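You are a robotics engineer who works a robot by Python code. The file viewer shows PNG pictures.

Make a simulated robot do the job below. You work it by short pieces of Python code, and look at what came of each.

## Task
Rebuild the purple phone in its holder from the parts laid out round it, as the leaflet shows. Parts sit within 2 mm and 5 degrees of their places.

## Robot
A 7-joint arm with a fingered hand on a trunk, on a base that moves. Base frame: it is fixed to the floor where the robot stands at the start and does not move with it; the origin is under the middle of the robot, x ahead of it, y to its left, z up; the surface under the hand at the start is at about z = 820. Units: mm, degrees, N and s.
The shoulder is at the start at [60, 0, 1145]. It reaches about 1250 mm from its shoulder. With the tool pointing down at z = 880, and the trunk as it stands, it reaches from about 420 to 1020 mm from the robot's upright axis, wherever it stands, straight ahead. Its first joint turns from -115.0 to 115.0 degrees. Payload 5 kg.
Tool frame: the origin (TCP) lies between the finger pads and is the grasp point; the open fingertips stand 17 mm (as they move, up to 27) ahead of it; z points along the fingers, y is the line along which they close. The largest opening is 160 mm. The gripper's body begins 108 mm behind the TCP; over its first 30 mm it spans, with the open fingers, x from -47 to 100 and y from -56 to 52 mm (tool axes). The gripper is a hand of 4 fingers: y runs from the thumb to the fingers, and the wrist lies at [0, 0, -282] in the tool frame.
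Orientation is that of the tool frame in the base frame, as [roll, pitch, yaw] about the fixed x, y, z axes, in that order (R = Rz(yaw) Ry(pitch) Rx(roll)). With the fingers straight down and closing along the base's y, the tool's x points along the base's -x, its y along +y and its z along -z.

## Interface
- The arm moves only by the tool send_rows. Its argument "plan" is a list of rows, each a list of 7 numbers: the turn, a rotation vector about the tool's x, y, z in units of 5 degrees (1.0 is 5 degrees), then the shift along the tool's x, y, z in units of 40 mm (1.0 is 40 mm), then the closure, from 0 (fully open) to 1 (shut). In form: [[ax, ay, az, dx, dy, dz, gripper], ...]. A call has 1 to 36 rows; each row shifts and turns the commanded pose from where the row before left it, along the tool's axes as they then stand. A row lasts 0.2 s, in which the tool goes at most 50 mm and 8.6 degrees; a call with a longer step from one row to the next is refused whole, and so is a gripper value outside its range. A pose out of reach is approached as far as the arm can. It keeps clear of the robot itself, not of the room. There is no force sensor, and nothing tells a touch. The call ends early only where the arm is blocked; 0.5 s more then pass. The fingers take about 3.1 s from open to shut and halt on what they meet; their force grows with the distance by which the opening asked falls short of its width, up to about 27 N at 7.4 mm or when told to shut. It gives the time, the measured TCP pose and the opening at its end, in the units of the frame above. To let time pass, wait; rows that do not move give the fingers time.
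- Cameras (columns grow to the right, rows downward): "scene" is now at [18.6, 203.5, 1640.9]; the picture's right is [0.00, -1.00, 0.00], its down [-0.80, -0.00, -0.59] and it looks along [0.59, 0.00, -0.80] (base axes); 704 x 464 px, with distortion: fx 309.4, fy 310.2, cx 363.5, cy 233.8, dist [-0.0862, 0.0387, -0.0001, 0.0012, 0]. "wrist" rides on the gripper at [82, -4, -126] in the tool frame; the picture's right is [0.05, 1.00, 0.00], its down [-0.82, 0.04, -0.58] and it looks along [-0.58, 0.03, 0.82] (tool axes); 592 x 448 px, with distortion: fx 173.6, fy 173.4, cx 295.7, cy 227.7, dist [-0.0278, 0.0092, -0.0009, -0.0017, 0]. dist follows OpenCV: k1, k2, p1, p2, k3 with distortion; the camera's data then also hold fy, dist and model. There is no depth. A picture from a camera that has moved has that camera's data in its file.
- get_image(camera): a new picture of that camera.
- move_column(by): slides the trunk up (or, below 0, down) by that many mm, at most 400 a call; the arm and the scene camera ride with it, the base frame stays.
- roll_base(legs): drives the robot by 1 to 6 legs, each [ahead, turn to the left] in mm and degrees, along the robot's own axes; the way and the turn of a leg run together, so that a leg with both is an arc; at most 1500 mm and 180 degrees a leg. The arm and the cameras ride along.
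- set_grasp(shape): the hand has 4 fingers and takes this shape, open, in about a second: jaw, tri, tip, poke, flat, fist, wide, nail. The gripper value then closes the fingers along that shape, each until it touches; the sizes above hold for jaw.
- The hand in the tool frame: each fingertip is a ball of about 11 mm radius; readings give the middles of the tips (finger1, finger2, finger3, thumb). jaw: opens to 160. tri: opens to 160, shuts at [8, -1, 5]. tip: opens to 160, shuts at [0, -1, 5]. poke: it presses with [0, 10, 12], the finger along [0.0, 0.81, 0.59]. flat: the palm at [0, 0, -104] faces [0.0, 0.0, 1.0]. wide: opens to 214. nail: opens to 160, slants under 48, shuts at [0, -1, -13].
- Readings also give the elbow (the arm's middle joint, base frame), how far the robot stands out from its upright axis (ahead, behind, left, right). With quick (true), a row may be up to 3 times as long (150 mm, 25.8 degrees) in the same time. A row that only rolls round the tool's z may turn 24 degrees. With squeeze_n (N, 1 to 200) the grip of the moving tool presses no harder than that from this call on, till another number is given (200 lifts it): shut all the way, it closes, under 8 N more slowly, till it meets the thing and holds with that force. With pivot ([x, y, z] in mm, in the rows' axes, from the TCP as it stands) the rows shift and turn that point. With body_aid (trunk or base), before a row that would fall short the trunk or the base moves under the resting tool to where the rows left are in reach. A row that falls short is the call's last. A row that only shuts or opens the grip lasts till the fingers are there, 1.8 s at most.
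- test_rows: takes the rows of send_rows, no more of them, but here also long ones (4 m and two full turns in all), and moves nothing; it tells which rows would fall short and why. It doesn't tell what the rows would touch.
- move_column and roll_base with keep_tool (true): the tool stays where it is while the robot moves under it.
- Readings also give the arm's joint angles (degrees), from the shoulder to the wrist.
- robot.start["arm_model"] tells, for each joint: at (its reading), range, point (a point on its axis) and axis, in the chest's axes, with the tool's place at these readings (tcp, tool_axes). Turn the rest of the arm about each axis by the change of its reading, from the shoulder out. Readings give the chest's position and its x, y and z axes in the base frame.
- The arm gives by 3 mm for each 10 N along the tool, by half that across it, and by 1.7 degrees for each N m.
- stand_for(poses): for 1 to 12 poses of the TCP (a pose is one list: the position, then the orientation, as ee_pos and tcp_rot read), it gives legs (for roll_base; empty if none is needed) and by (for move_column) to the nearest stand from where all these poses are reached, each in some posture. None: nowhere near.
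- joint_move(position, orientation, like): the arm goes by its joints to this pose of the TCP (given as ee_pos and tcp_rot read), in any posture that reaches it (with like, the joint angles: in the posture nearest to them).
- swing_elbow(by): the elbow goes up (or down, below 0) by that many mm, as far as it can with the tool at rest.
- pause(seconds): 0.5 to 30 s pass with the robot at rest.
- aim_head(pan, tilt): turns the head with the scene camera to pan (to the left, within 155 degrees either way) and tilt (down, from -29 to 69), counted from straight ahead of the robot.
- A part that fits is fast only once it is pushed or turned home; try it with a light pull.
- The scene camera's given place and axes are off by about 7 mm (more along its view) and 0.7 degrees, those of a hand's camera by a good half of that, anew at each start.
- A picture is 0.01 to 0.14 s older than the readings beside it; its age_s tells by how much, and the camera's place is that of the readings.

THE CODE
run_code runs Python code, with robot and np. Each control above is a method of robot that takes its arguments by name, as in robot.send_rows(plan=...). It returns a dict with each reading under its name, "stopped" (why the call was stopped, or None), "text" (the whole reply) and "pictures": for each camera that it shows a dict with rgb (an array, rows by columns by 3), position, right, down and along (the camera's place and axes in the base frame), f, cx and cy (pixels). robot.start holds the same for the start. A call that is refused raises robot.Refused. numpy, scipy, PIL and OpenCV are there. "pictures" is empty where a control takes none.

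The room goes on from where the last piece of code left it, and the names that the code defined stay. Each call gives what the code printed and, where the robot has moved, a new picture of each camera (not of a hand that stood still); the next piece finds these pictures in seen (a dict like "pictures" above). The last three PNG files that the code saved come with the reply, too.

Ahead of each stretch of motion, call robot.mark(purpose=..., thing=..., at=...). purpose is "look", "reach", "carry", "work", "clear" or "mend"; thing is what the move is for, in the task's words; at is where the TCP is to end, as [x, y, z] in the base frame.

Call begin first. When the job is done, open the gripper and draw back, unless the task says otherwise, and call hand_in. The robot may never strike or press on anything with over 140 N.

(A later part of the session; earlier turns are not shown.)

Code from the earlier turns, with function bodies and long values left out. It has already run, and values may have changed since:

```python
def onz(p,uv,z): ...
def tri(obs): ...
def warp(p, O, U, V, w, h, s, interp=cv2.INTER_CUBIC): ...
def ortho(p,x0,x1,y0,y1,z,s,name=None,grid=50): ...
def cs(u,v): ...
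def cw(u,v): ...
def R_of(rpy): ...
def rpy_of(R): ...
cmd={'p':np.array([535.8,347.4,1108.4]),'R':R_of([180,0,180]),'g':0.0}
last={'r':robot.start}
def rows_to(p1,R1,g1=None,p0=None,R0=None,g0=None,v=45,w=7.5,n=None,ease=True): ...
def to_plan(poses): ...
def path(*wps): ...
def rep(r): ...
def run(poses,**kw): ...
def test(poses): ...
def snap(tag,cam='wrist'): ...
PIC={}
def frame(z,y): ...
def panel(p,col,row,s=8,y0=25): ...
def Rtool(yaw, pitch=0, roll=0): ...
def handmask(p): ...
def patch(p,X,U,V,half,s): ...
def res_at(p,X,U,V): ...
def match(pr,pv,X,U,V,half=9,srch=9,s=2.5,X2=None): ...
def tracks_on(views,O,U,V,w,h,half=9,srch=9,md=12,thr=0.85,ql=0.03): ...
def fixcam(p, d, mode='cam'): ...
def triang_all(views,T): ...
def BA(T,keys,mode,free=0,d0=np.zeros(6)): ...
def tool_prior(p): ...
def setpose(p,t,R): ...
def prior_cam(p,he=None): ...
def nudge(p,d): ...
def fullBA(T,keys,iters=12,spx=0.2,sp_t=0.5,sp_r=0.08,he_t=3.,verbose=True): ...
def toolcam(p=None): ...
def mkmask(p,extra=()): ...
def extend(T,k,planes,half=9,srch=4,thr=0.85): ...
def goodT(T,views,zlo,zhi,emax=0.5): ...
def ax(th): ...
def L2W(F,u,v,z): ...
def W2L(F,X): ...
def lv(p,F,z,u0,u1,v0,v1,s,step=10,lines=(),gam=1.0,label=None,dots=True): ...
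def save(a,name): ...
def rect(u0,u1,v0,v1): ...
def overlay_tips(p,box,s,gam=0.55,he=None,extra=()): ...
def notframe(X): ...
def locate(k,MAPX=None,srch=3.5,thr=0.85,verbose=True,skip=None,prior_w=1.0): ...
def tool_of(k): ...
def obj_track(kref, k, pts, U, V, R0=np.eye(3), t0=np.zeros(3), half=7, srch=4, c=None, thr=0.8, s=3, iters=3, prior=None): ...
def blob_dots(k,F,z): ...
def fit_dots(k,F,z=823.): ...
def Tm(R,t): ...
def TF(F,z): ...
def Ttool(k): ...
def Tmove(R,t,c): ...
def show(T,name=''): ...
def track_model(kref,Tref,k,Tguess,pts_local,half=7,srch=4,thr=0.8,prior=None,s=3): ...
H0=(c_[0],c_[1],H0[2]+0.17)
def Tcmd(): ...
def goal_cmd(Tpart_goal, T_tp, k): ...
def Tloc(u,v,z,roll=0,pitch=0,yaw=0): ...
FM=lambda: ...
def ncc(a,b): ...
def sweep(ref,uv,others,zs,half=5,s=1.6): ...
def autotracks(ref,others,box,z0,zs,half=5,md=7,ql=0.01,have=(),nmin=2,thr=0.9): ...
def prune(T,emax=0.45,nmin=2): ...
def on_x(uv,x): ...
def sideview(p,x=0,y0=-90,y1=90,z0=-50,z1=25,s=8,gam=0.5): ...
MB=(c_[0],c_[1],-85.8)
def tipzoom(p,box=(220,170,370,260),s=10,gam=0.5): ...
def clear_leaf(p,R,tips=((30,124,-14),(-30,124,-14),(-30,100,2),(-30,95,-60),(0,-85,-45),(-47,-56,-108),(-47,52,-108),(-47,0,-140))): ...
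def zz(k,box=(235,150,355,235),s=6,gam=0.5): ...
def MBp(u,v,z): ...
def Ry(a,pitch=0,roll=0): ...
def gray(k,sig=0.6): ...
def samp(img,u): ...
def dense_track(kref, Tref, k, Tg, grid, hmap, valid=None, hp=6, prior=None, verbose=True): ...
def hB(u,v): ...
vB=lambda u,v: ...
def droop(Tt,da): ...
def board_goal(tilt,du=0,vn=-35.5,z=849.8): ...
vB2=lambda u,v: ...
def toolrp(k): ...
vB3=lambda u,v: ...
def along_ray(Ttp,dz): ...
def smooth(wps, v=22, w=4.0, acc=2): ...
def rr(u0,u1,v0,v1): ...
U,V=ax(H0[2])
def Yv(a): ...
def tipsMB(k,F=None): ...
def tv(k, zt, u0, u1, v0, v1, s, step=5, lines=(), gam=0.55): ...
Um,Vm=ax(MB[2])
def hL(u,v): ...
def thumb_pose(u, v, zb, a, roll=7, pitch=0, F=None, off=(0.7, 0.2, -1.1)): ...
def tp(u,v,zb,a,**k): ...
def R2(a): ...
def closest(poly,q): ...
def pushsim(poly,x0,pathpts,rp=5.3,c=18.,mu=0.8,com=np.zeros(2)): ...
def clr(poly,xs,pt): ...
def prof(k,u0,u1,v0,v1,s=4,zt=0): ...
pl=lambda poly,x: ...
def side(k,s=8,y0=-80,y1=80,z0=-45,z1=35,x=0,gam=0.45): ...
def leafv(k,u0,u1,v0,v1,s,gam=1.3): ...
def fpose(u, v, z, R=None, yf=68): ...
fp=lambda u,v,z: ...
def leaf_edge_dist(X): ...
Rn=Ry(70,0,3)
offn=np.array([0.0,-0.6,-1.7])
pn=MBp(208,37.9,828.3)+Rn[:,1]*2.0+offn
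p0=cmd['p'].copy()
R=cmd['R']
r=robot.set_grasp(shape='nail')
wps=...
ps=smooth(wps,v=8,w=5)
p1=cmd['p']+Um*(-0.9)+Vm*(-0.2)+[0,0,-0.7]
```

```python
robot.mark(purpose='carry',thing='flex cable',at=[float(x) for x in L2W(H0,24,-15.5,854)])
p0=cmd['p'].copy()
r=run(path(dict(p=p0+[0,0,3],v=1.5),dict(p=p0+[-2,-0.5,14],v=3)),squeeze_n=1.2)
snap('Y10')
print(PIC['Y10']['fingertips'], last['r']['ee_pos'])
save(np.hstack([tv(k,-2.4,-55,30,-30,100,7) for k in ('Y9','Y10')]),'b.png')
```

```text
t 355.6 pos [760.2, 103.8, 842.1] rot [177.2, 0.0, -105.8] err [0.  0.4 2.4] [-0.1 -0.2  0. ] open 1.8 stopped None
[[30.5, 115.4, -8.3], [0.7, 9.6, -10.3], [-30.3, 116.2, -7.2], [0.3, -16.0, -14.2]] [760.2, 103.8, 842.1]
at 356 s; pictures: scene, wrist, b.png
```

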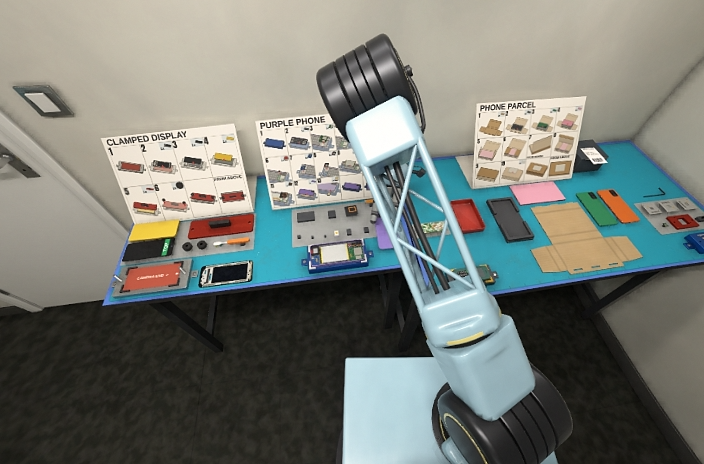

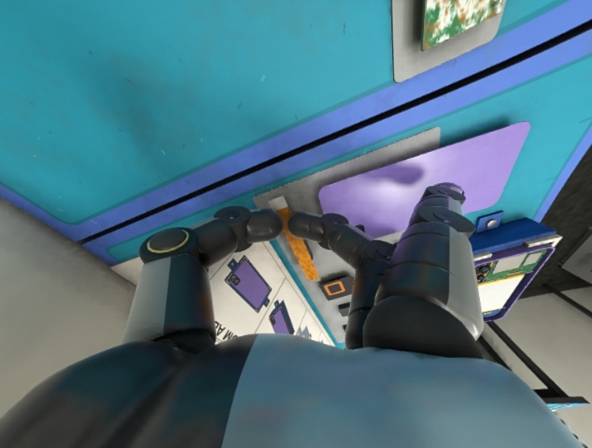

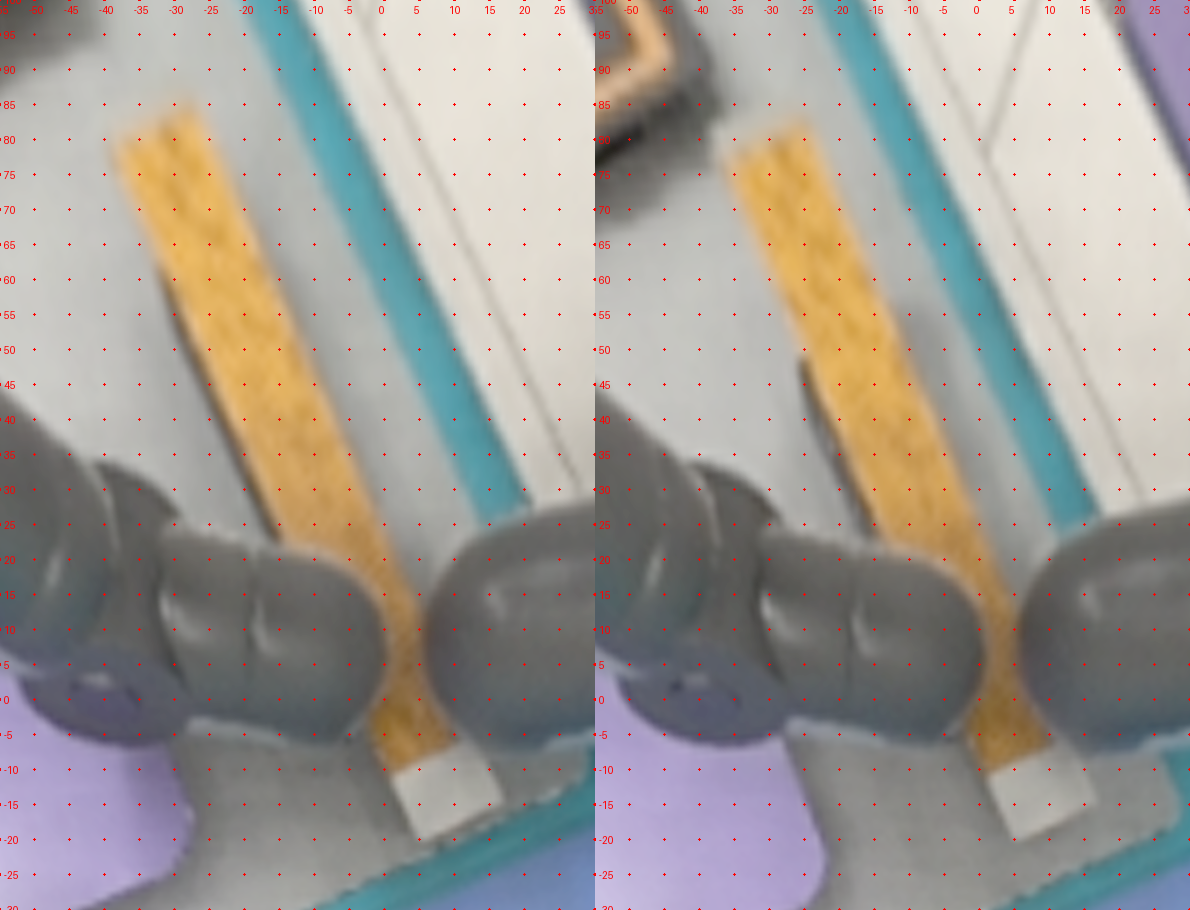

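```python
Rp=Ry(71.5,-2.5,2)
cF=np.array([-32.9,10.9,-2.8])   # flex centre in the tool frame
pt=L2W(H0,-11.9,-15.7,864)-Rp@cF+np.array([0.5,-0.3,-1.6])
print(W2L(H0,pt))
p0=cmd['p'].copy(); R=cmd['R']
wps=[(p0-Vm*14+Um*2+[0,0,14],R,1.0),(p0-Vm*70-Um*15+[0,0,38],R,1.0),(pt+Vm*45+Um*45+[0,0,24],Rp,1.0),(pt+Vm*5+Um*5+[0,0,8],Rp,1.0),(pt,Rp,1.0)]
ps=smooth(wps,v=15,w=2.5,acc=3); print(len(ps))
print([tuple(np.round(leaf_edge_dist(p+R@np.array([0,-65.,-42])))) for p,R,g in ps[:12]])
r=run(ps,squeeze_n=1.2)
exf=[[(20,-16,-2),(20,-3,-2),(-88,42,-2),(-88,24,-2)]]
snap('Y11'); mkmask(PIC['Y11'],extra=exf); locate('Y11'); toolrp('Y11')
print(PIC['Y11']['fingertips'], W2L(H0,tool_of('Y11')[0]))
save(np.hstack([tv(k,-2.4,-55,30,-30,100,7) for k in ('Y10','Y11')]),'b.png')
zt=tool_of('Y11')[0][2]
fl=rr(-66.9,43.1,-22.6,-8.8)
save(np.vstack([lv('Y11',H0,z,-90,90,-45,45,7,10,lines=[fl,rr(-80.3,80.3,-36.3,36.3)],gam=0.7) for z in (851,zt+2)]),'a.png')
```

```text
[ 23.08766818 -18.00921086 860.65940443]
24
[(np.float64(7.0), np.float64(231.0)), (np.float64(14.0), np.float64(232.0)), (np.float64(25.0), np.float64(231.0)), (np.float64(39.0), np.float64(228.0)), (np.float64(54.0), np.float64(223.0)), (np.float64(68.0), np.float64(218.0)), (np.float64(80.0), np.float64(211.0)), (np.float64(91.0), np.float64(205.0)), (np.float64(101.0), np.float64(196.0)), (np.float64(111.0), np.float64(186.0)), (np.float64(120.0), np.float64(175.0)), (np.float64(129.0), np.float64(163.0))]
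t 360.6 pos [518.4, 254.2, 861.8] rot [178.0, -2.5, -104.3] err [-1.1  1.5  1.1] [0. 0. 0.] open 1.7 stopped None
Y11 n 22 med 0.21 corr [-0.1   0.03  0.1   0.22 -0.02  0.4 ] sd [0.22 0.33 0.22] tcp [518.12 252.47 862.96] vs cmd [-1.37 -0.25  2.3 ] [-0.15 -0.    0.16]
Y11 true tcp [518.12 252.47 862.96] y-axis slope 1.96 x-axis slope 2.64
[[30.5, 115.4, -8.3], [0.7, 9.6, -10.3], [-30.3, 116.2, -7.2], [0.3, -16.0, -14.2]] [ 23.13366418 -19.39734783 862.95658373]
at 361 s; pictures: scene, wrist, b.png, a.png
```

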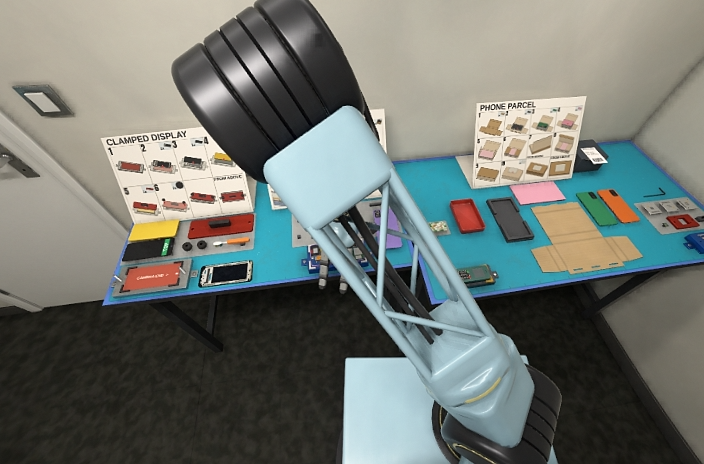

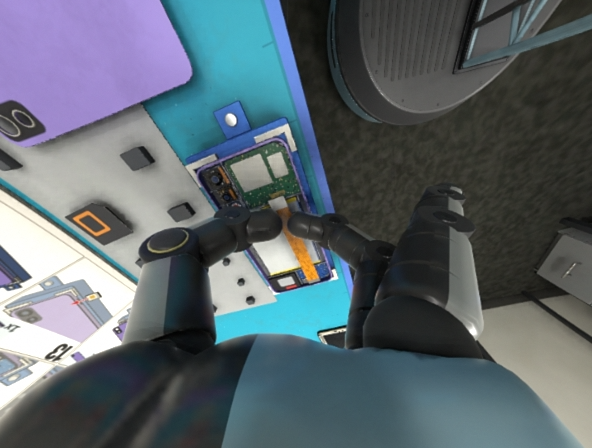

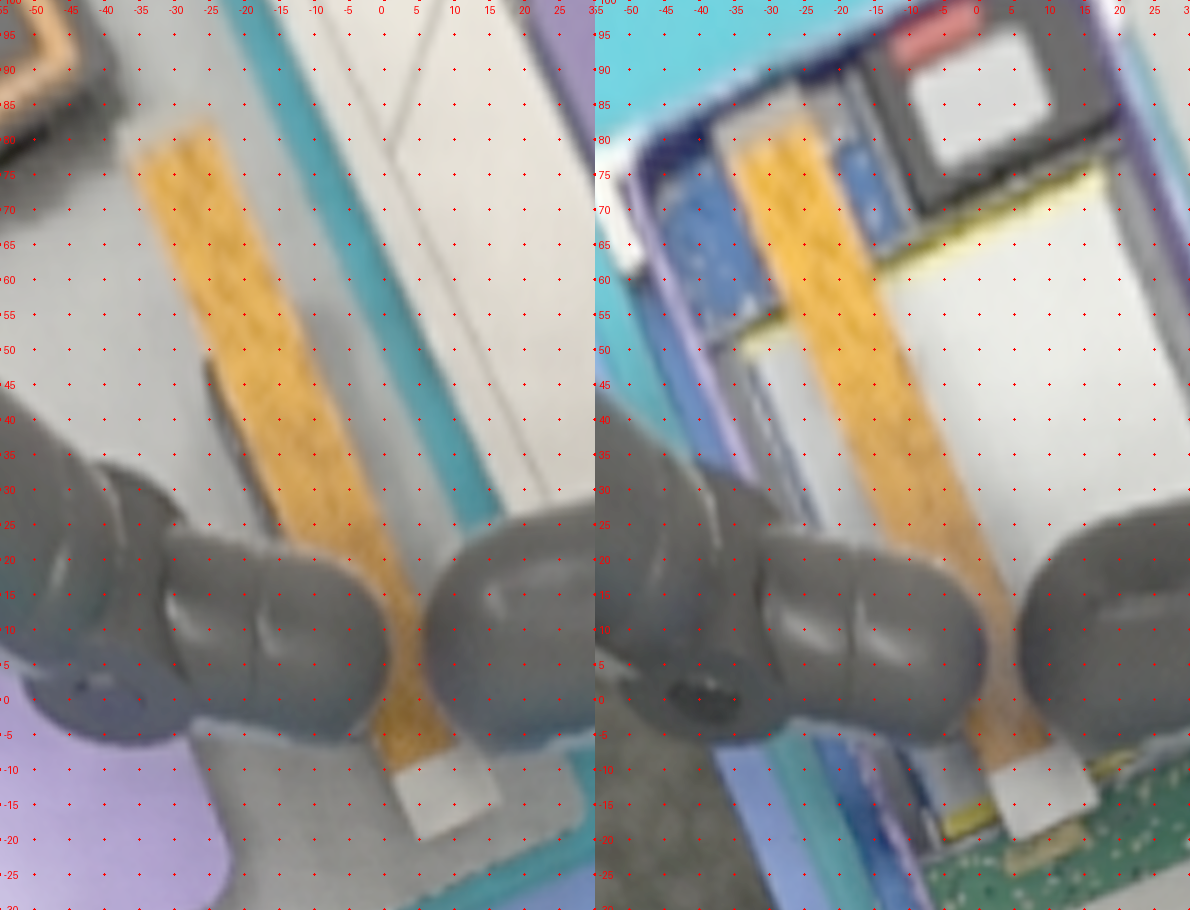

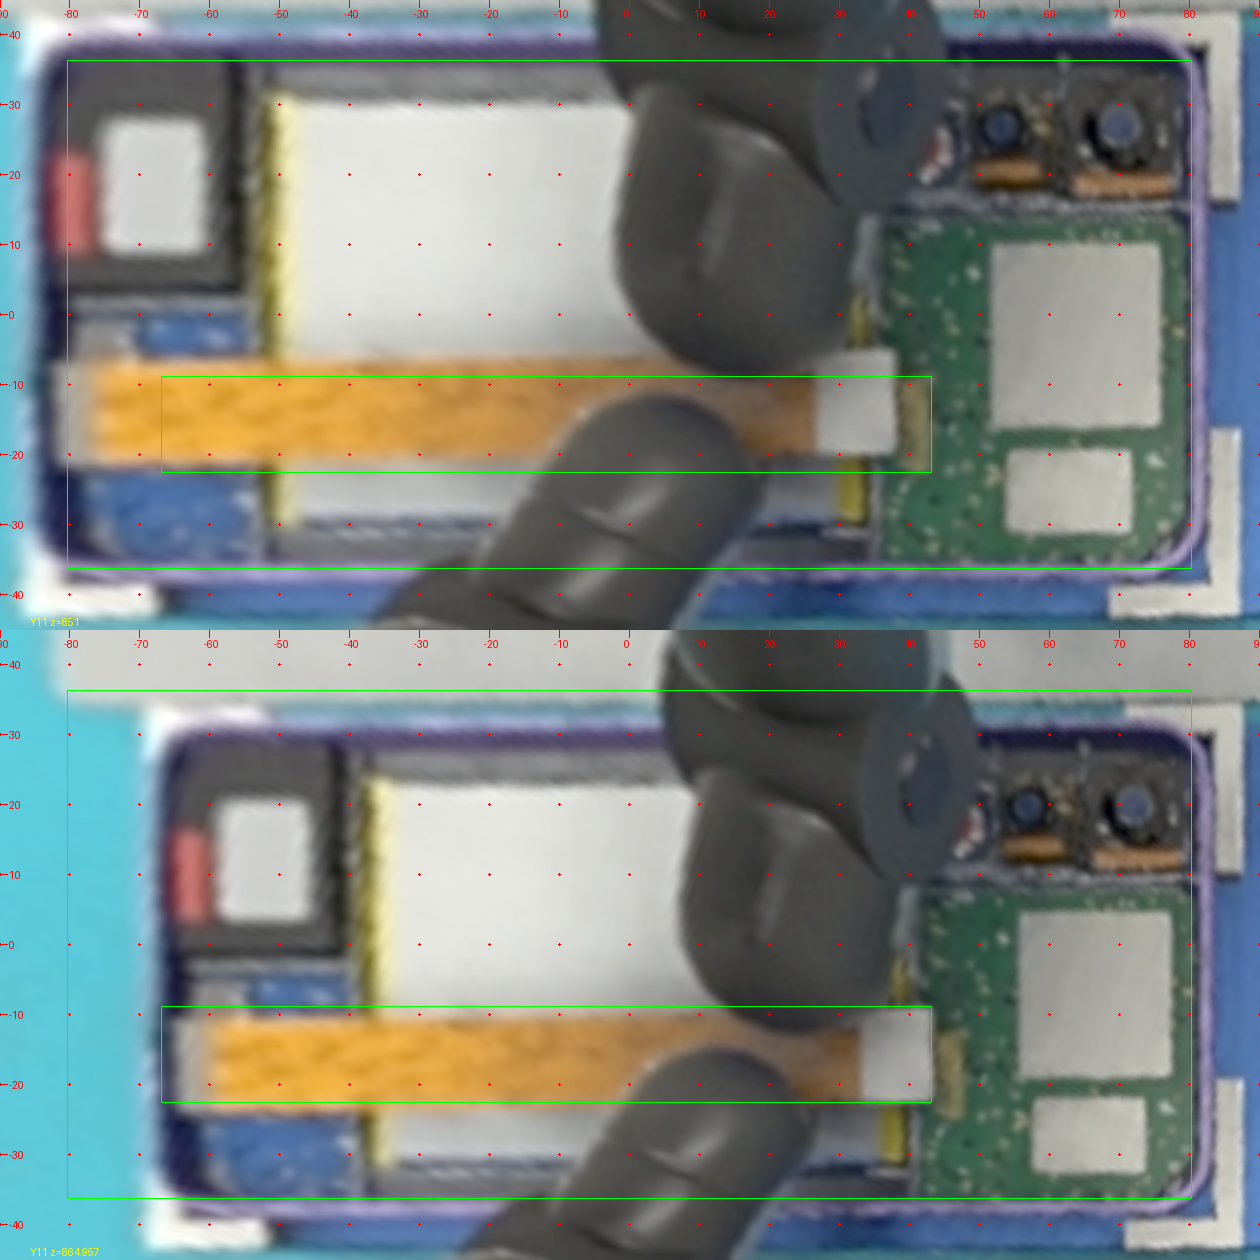

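```python
Rp=Ry(71.1,-2.5,2)
p1=cmd['p']+V*0.2+[0,0,-9.2]
r=run(path(dict(p=p1+[0,0,3],R=Rp,v=2.5),dict(p=p1,v=1.2),dict(n=1)),squeeze_n=1.2)
snap('Y12'); mkmask(PIC['Y12'],extra=exf); locate('Y12'); toolrp('Y12')
print(PIC['Y12']['fingertips'], W2L(H0,tool_of('Y12')[0]))
save(np.hstack([tv(k,-2.4,-55,30,-30,100,7) for k in ('Y11','Y12')]),'b.png')
zt=tool_of('Y12')[0][2]
save(np.vstack([lv('Y12',H0,z,-90,90,-45,25,7.5,10,lines=[fl],gam=0.7) for z in (851,853.8,zt+2.7)]),'a.png')
```

```text
t 362.5 pos [520.1, 252.5, 852.4] rot [178.0, -2.4, -104.7] err [ 0.4 -0.2  0.9] [ 0.1 -0.   0. ] open 1.7 stopped None
Y12 n 17 med 0.16 corr [-0.06 -0.01  0.03 -0.14 -0.74  0.95] sd [0.21 0.29 0.19] tcp [519.26 251.42 854.13] vs cmd [-0.43 -1.32  2.67] [-0.04  0.01  0.05]
Y12 true tcp [519.26 251.42 854.13] y-axis slope 2.00 x-axis slope 2.54
[[30.5, 115.4, -8.3], [0.7, 9.6, -10.3], [-30.3, 116.2, -7.2], [0.3, -16.0, -14.2]] [ 24.3356475  -18.42748826 854.13178849]
at 363 s; pictures: scene, wrist, b.png, a.png
```

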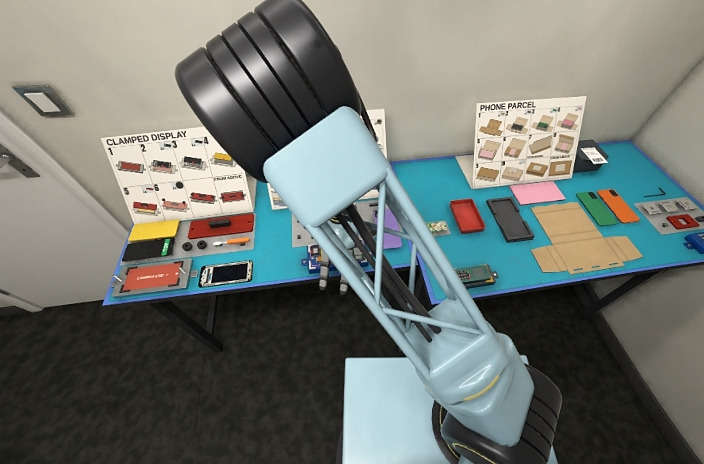

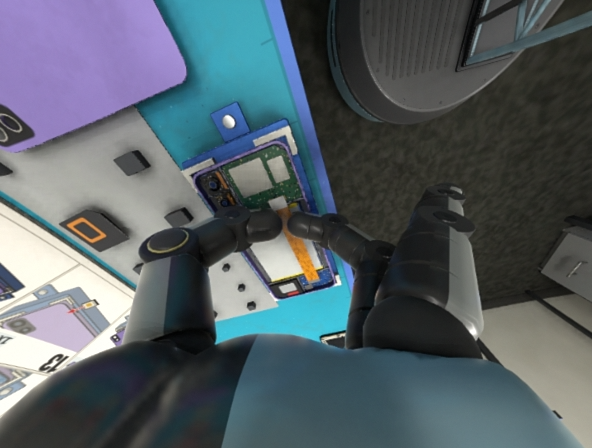

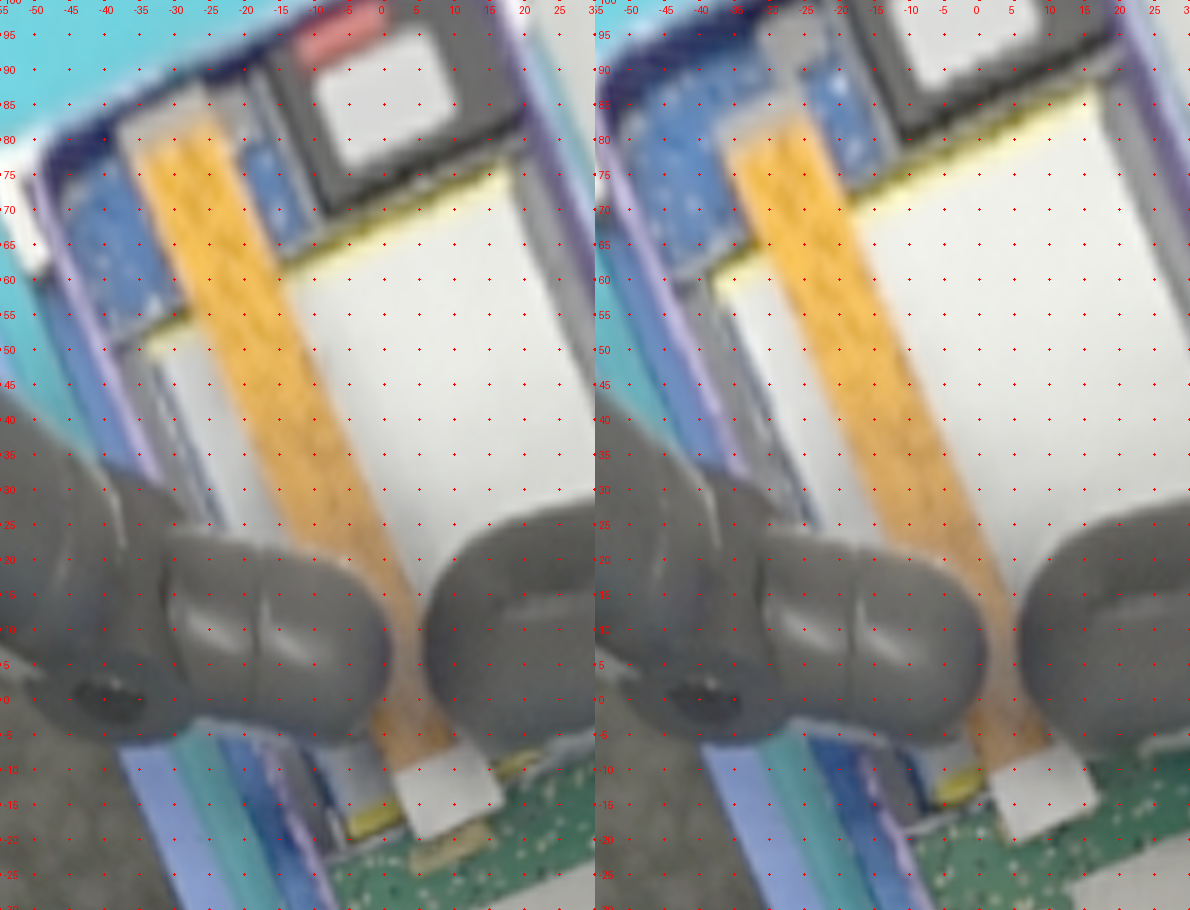

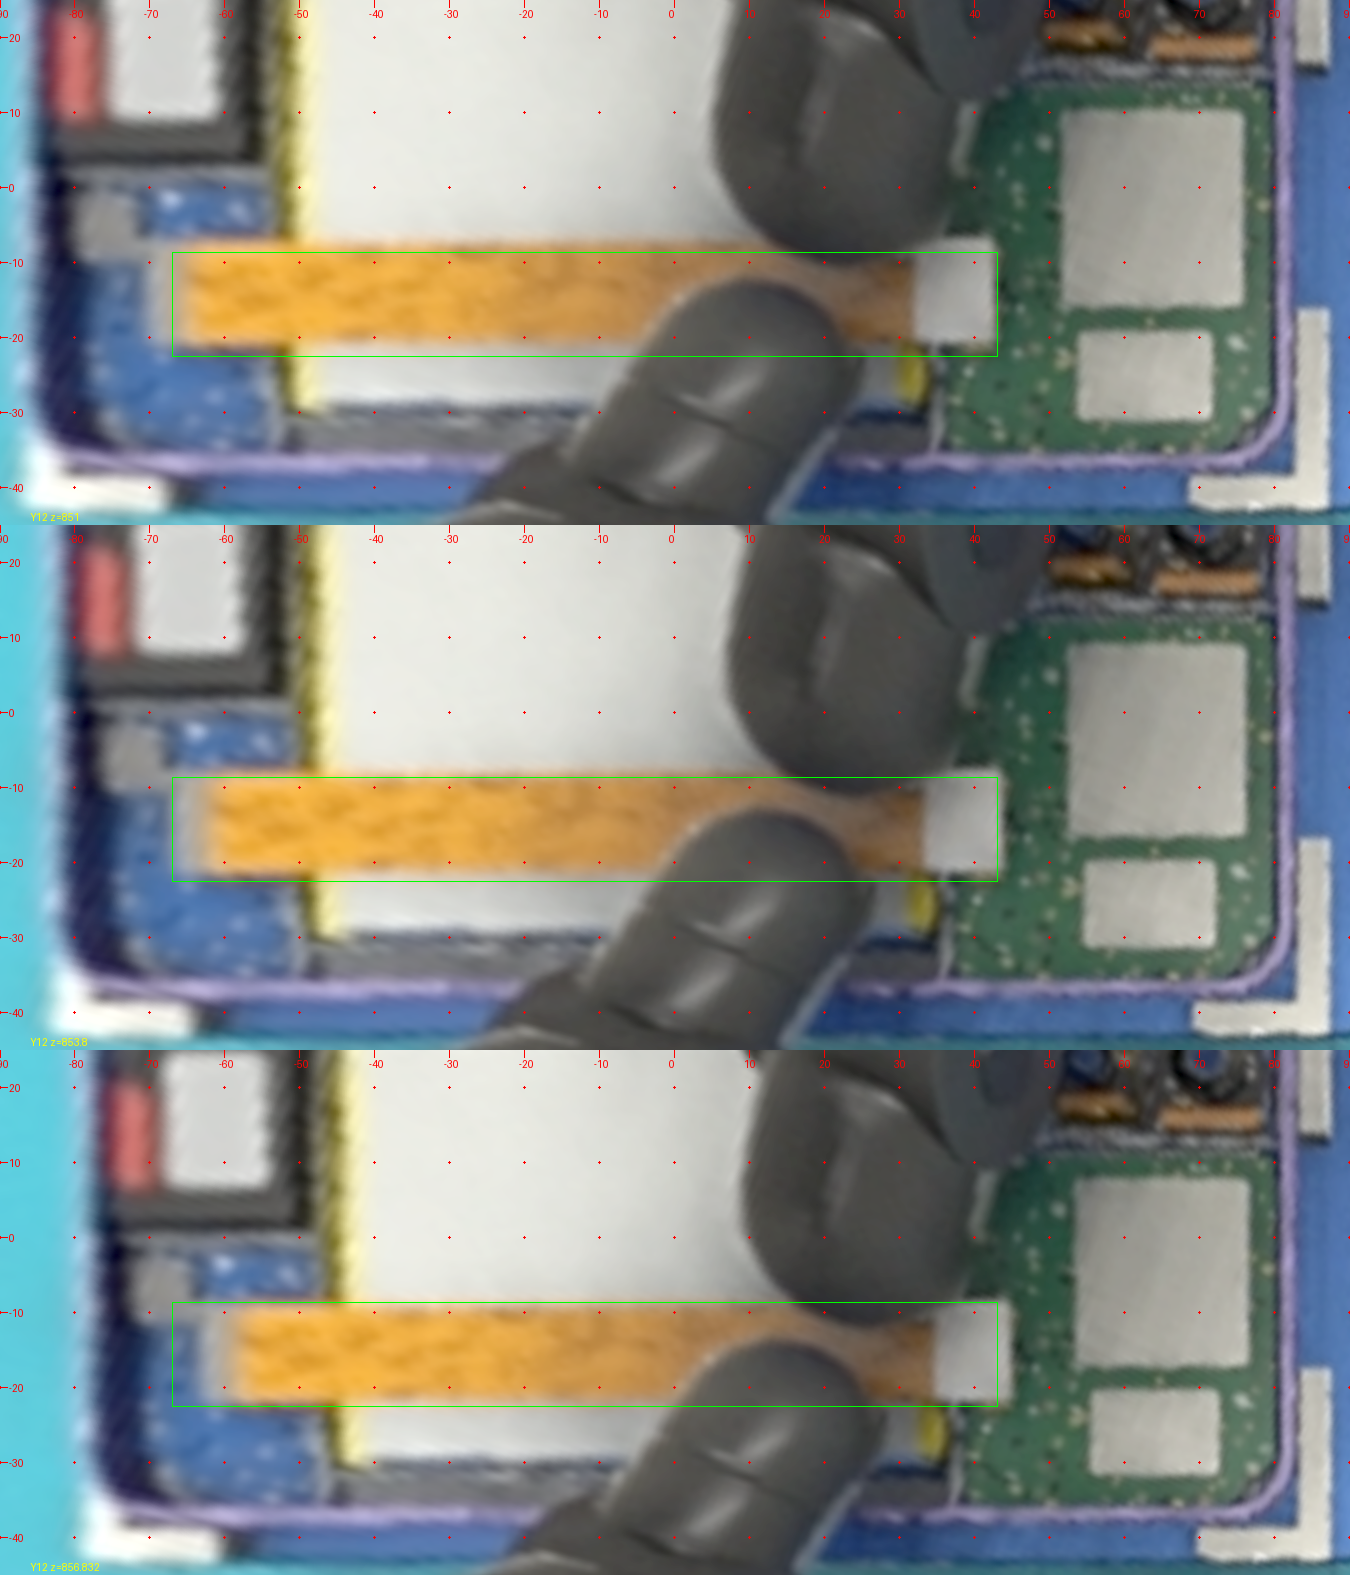

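```python
p1=cmd['p']+U*(-2.0)+V*(-0.4)+[0,0,-0.4]
r=run(path(dict(p=p1,v=1.0),dict(n=1)),squeeze_n=1.2)
snap('Y13'); mkmask(PIC['Y13'],extra=exf); locate('Y13'); toolrp('Y13')
print(PIC['Y13']['fingertips'], W2L(H0,tool_of('Y13')[0]))
zt=tool_of('Y13')[0][2]
save(np.vstack([lv('Y13',H0,z,-90,90,-45,25,7.5,10,lines=[fl],gam=0.7) for z in (851,853.8,zt+2.9)]),'a.png')
```

```text
t 363.8 pos [518.7, 254.9, 853.0] rot [178.0, -2.4, -104.7] err [-0.3  0.2  1.9] [ 0.1 -0.   0. ] open 1.6 stopped None
Y13 n 16 med 0.15 corr [-0.06 -0.04  0.09  0.09  0.33  0.34] sd [0.18 0.28 0.2 ] tcp [518.57 253.83 853.84] vs cmd [-0.43 -0.84  2.78] [0.01 0.03 0.1 ]
Y13 true tcp [518.57 253.83 853.84] y-axis slope 2.03 x-axis slope 2.49
[[30.5, 115.4, -8.3], [0.7, 9.6, -10.3], [-30.3, 116.2, -7.2], [0.3, -16.0, -14.2]] [ 21.8538088  -18.75660735 853.84320334]
at 364 s; pictures: scene, wrist, a.png
```

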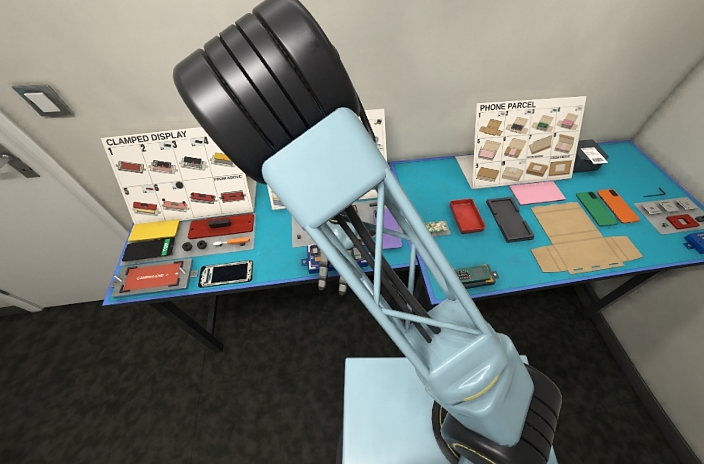

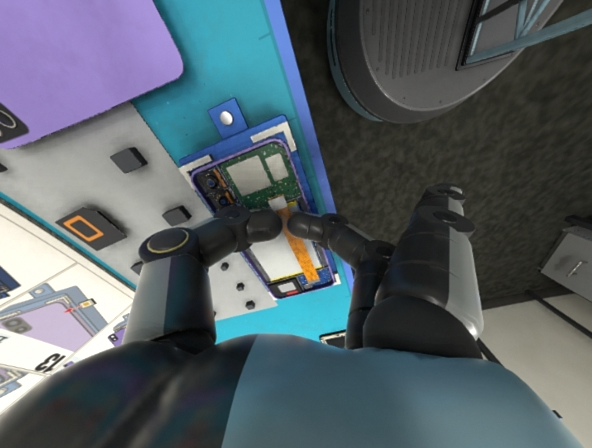

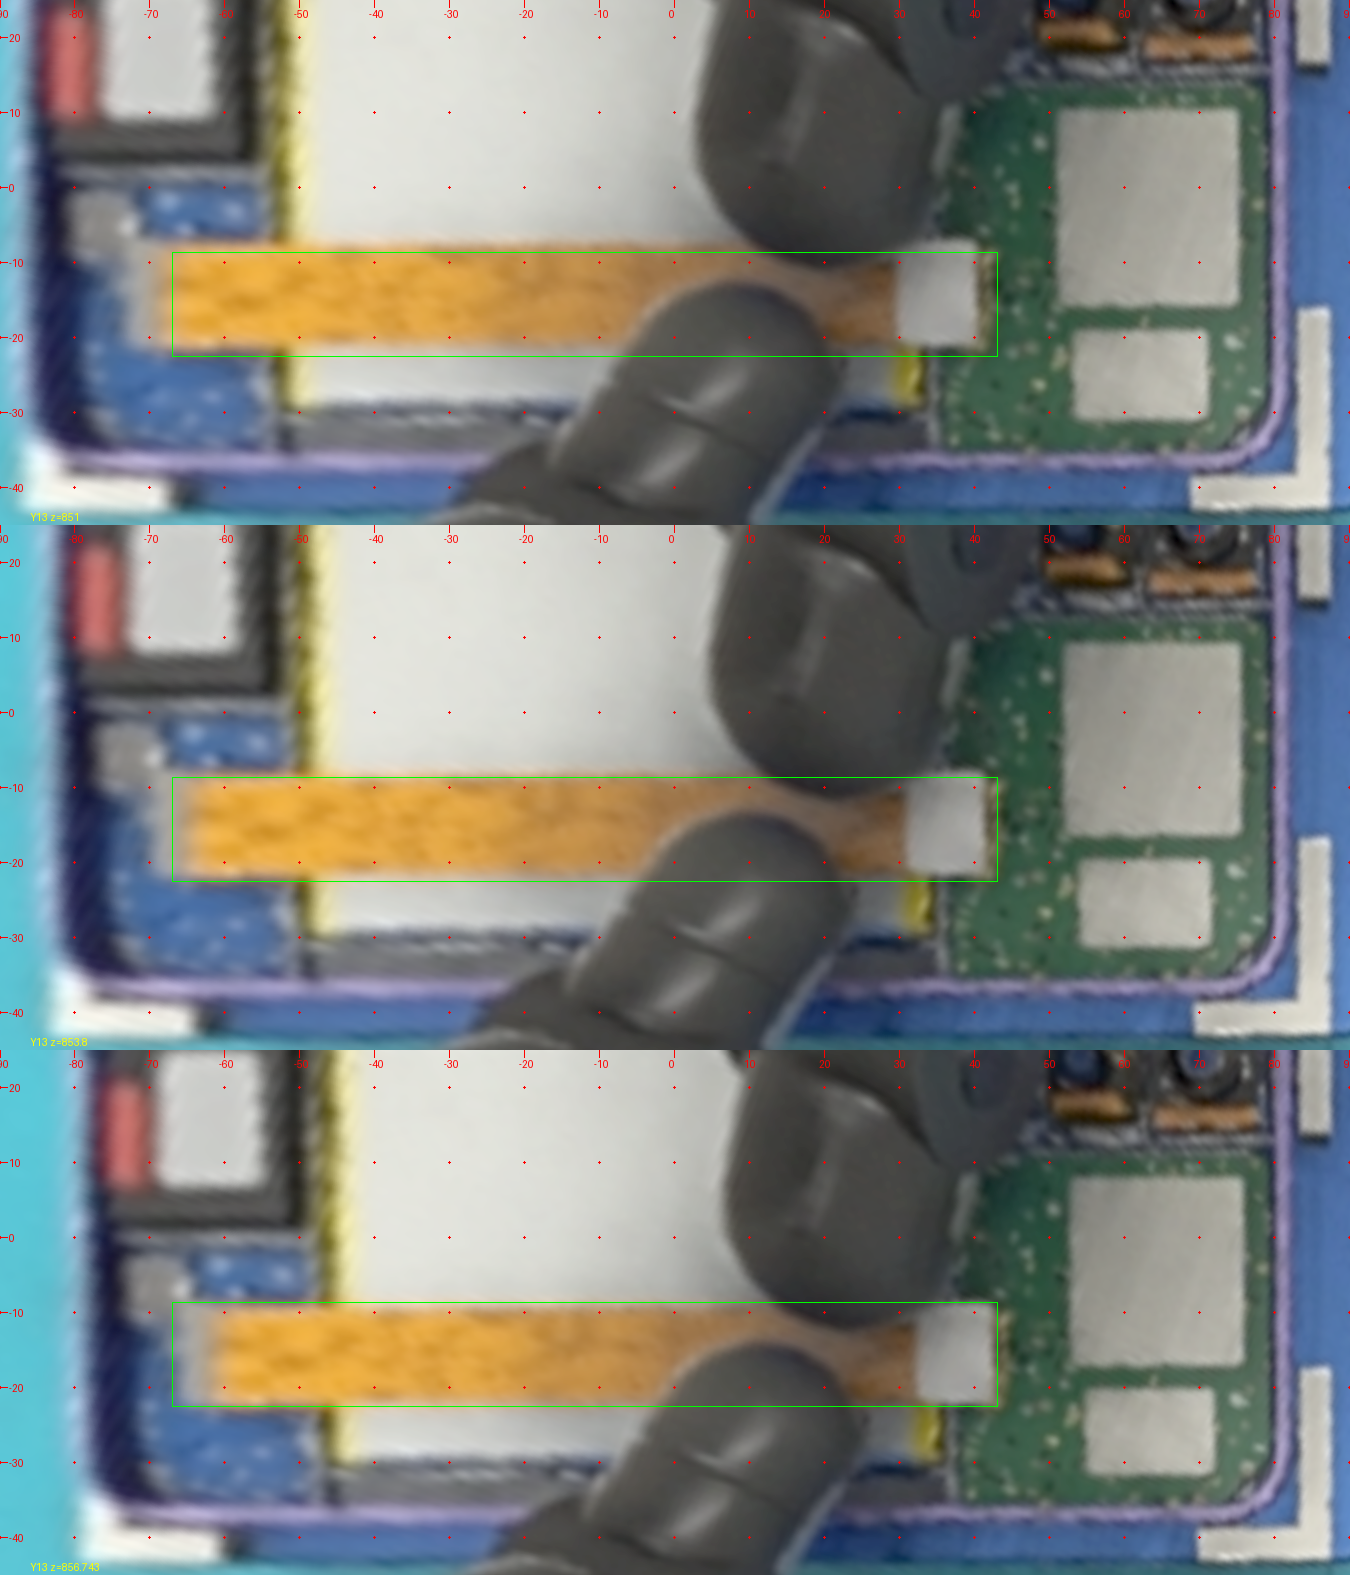

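```python
robot.mark(purpose='clear',thing='flex cable',at=[float(x) for x in cmd['p']])
r=run([(cmd['p'],cmd['R'],0.88),(cmd['p'],cmd['R'],0.88)],squeeze_n=30)
snap('Y14'); mkmask(PIC['Y14'],extra=exf); locate('Y14'); toolrp('Y14')
print(PIC['Y14']['fingertips'], W2L(H0,tool_of('Y14')[0]))
save(np.vstack([lv('Y14',H0,z,-90,90,-45,25,7.5,10,lines=[fl],gam=0.7) for z in (851,853.6)]),'a.png')
```

```text
t 365.0 pos [518.8, 254.6, 853.0] rot [178.0, -2.4, -104.7] err [-0.2 -0.1  1.9] [ 0.1 -0.   0. ] open 18.0 stopped None
Y14 n 15 med 0.12 corr [-0.08 -0.02  0.07  0.1   0.52  0.38] sd [0.18 0.28 0.18] tcp [518.65 253.71 853.84] vs cmd [-0.35 -0.96  2.78] [-0.01  0.06  0.09]
Y14 true tcp [518.65 253.71 853.84] y-axis slope 2.05 x-axis slope 2.52
[[30.3, 125.0, -14.8], [0.2, 20.3, -12.2], [-30.0, 124.2, -14.9], [-0.6, -21.9, -14.4]] [ 21.98262097 -18.69677874 853.84370964]
at 365 s; pictures: scene, wrist, a.png
```

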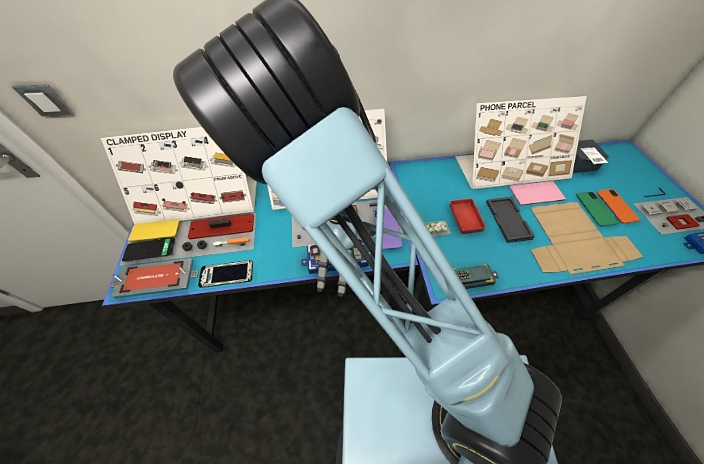

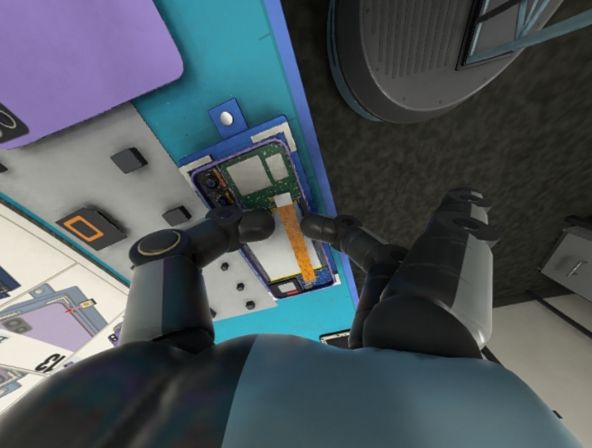

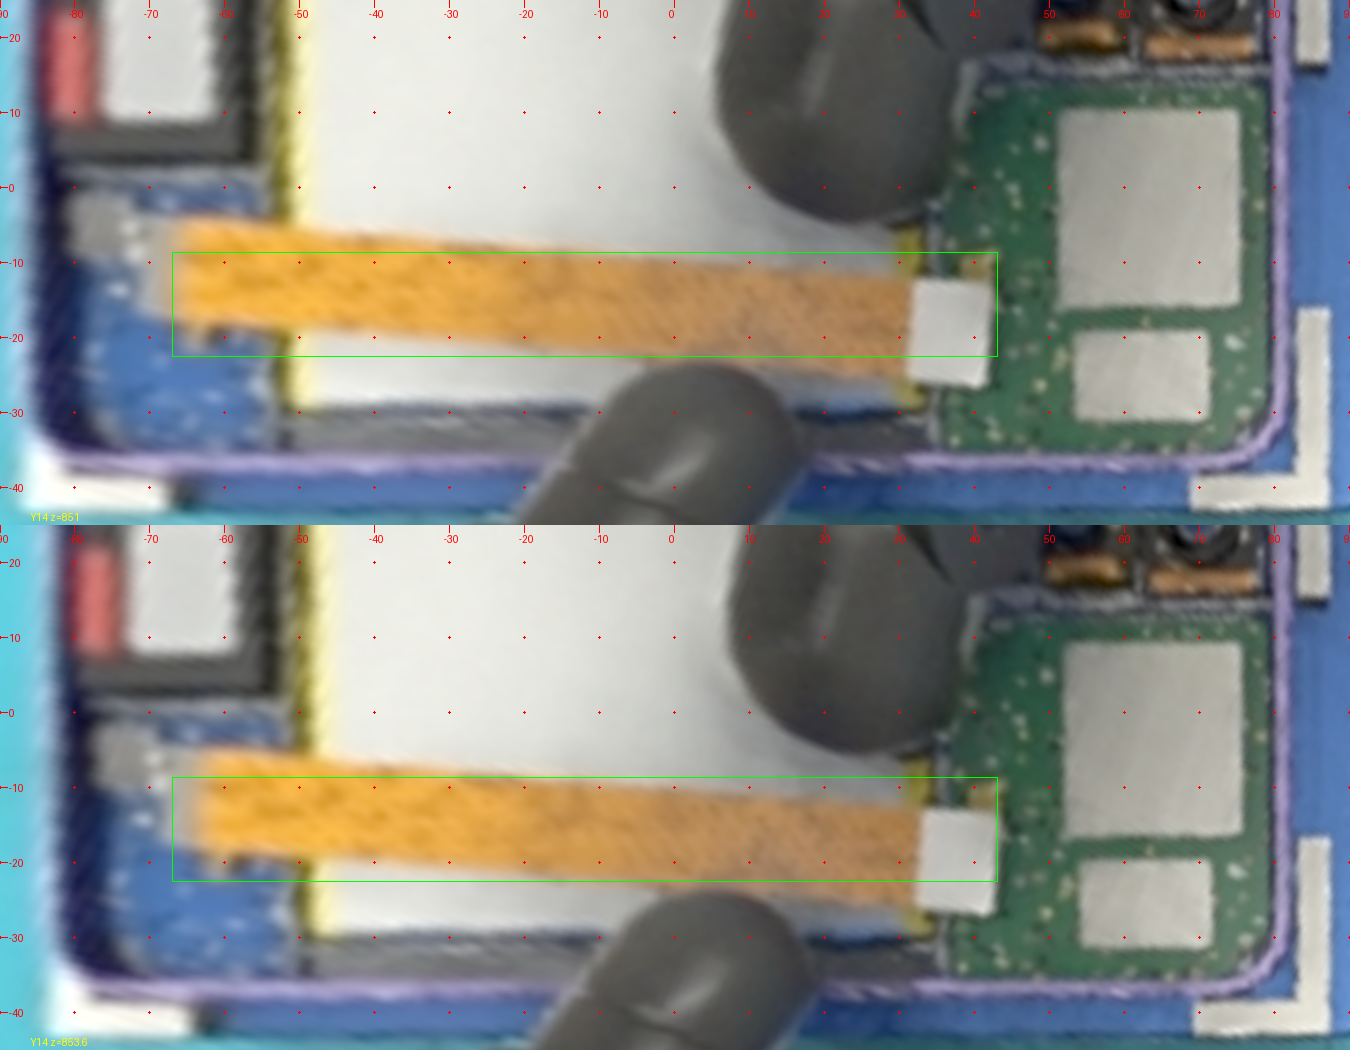

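```python
Rp=Ry(71.1,-1,1)
p0=cmd['p'].copy(); p1=p0+U*8+V*0.8+[0,0,-0.8]
robot.mark(purpose='mend',thing='flex cable (square it on its connectors)',at=[float(x) for x in p1+V*4.8])
r=run(path(dict(p=p1,R=Rp,v=3),dict(p=p1+V*4.8,v=1.2),dict(n=1)))
snap('Y15'); mkmask(PIC['Y15'],extra=exf); locate('Y15'); toolrp('Y15')
print(PIC['Y15']['fingertips'], W2L(H0,tool_of('Y15')[0]))
save(np.vstack([lv(k,H0,853.6,-90,90,-45,25,7.5,10,lines=[fl],gam=0.7) for k in ('Y14','Y15')]),'a.png')
```

```text
t 367.2 pos [524.7, 248.3, 853.6] rot [178.9, -1.0, -104.7] err [-1.   0.7  3.3] [ 0.   0.1 -0. ] open 18.6 stopped None
Y15 n 16 med 0.17 corr [-0.16  0.02  0.04  0.38  0.09 -0.34] sd [0.25 0.35 0.26] tcp [524.89 246.98 853.54] vs cmd [-0.82 -0.58  3.28] [-0.19  0.16 -0.01]
Y15 true tcp [524.89 246.98 853.54] y-axis slope 1.11 x-axis slope 1.22
[[30.3, 125.0, -14.8], [0.1, 19.4, -10.5], [-30.0, 124.2, -14.9], [-0.6, -21.9, -14.4]] [ 29.5474443  -13.50216875 853.54406938]
at 367 s; pictures: scene, wrist, a.png
```

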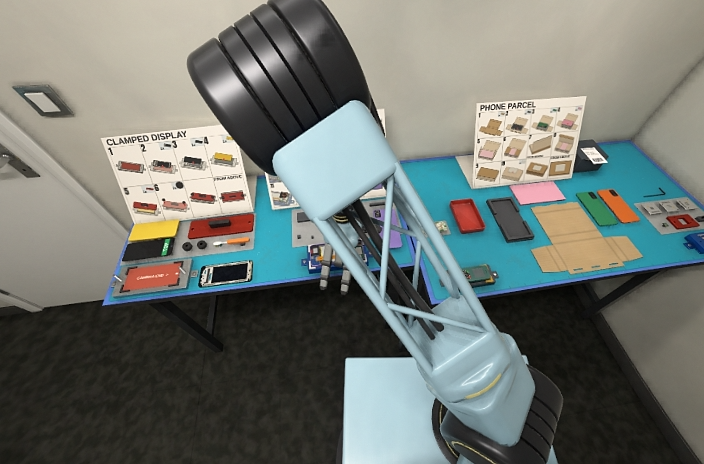

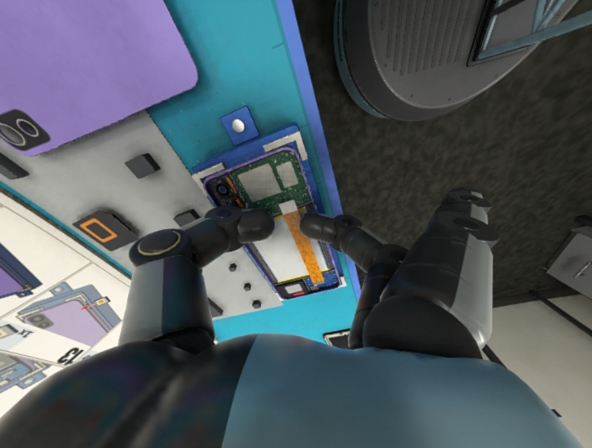

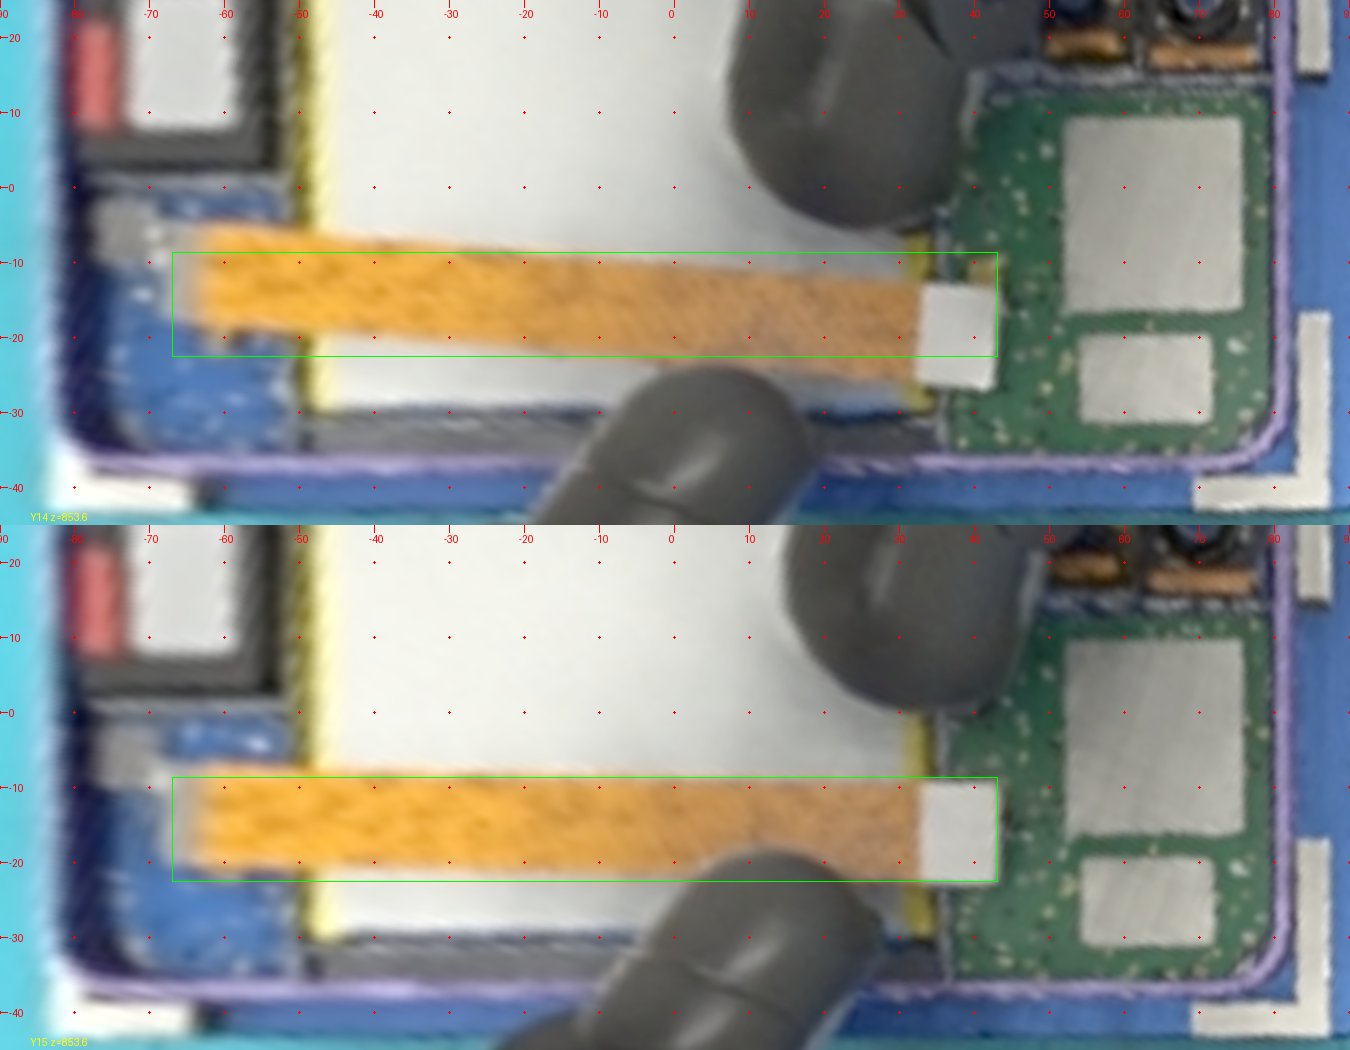

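```python
pc=cmd['p'].copy(); t15=np.array([29.55,-13.5,853.3]); Rp=Ry(71.1,0,0.5)
fq=lambda u,v,z: pc+U*(u-1.0-t15[0])+V*(v-2.3-t15[1])+[0,0,z-t15[2]+0.4]
robot.mark(purpose='work',thing='flex cable (press its plugs home)',at=[float(x) for x in fq(38.5,-16,851)])
run(path(dict(p=pc-V*1.5+[0,0,1.5],v=1.5),dict(p=pc-V*2+[0,0,7],v=3),dict(p=fq(38.5,-16,859),R=Rp,g=1.0,v=2),dict(n=1),dict(p=fq(38.5,-16,855),v=2),dict(p=fq(38.5,-16,851),v=1.3),dict(n=1)),squeeze_n=2)
snap('Y16'); mkmask(PIC['Y16'],extra=exf); locate('Y16'); toolrp('Y16')
print(PIC['Y16']['fingertips'], W2L(H0,tool_of('Y16')[0]))
save(np.vstack([lv(k,H0,853.6,-90,90,-45,25,7.5,10,lines=[fl],gam=0.7) for k in ('Y15','Y16')]),'a.png')
```

```text
t 371.4 pos [522.3, 239.5, 852.6] rot [179.8, 0.2, -104.7] err [0.2 0.5 4.2] [ 0.1 -0.3 -0. ] open 0.0 stopped None
Y16 n 21 med 0.18 corr [-0.04  0.02  0.02 -0.52 -0.25 -0.89] sd [0.19 0.25 0.23] tcp [522.01 238.39 851.92] vs cmd [-0.1  -0.62  3.56] [ 0.05 -0.33  0.  ]
Y16 true tcp [522.01 238.39 851.92] y-axis slope 0.20 x-axis slope -0.13
[[29.9, 114.6, -5.7], [0.4, 7.6, -11.6], [-29.4, 119.2, -10.5], [0.2, -11.8, -14.6]] [ 37.63231979 -17.59654205 851.92262282]
at 371 s; pictures: scene, wrist, a.png
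```

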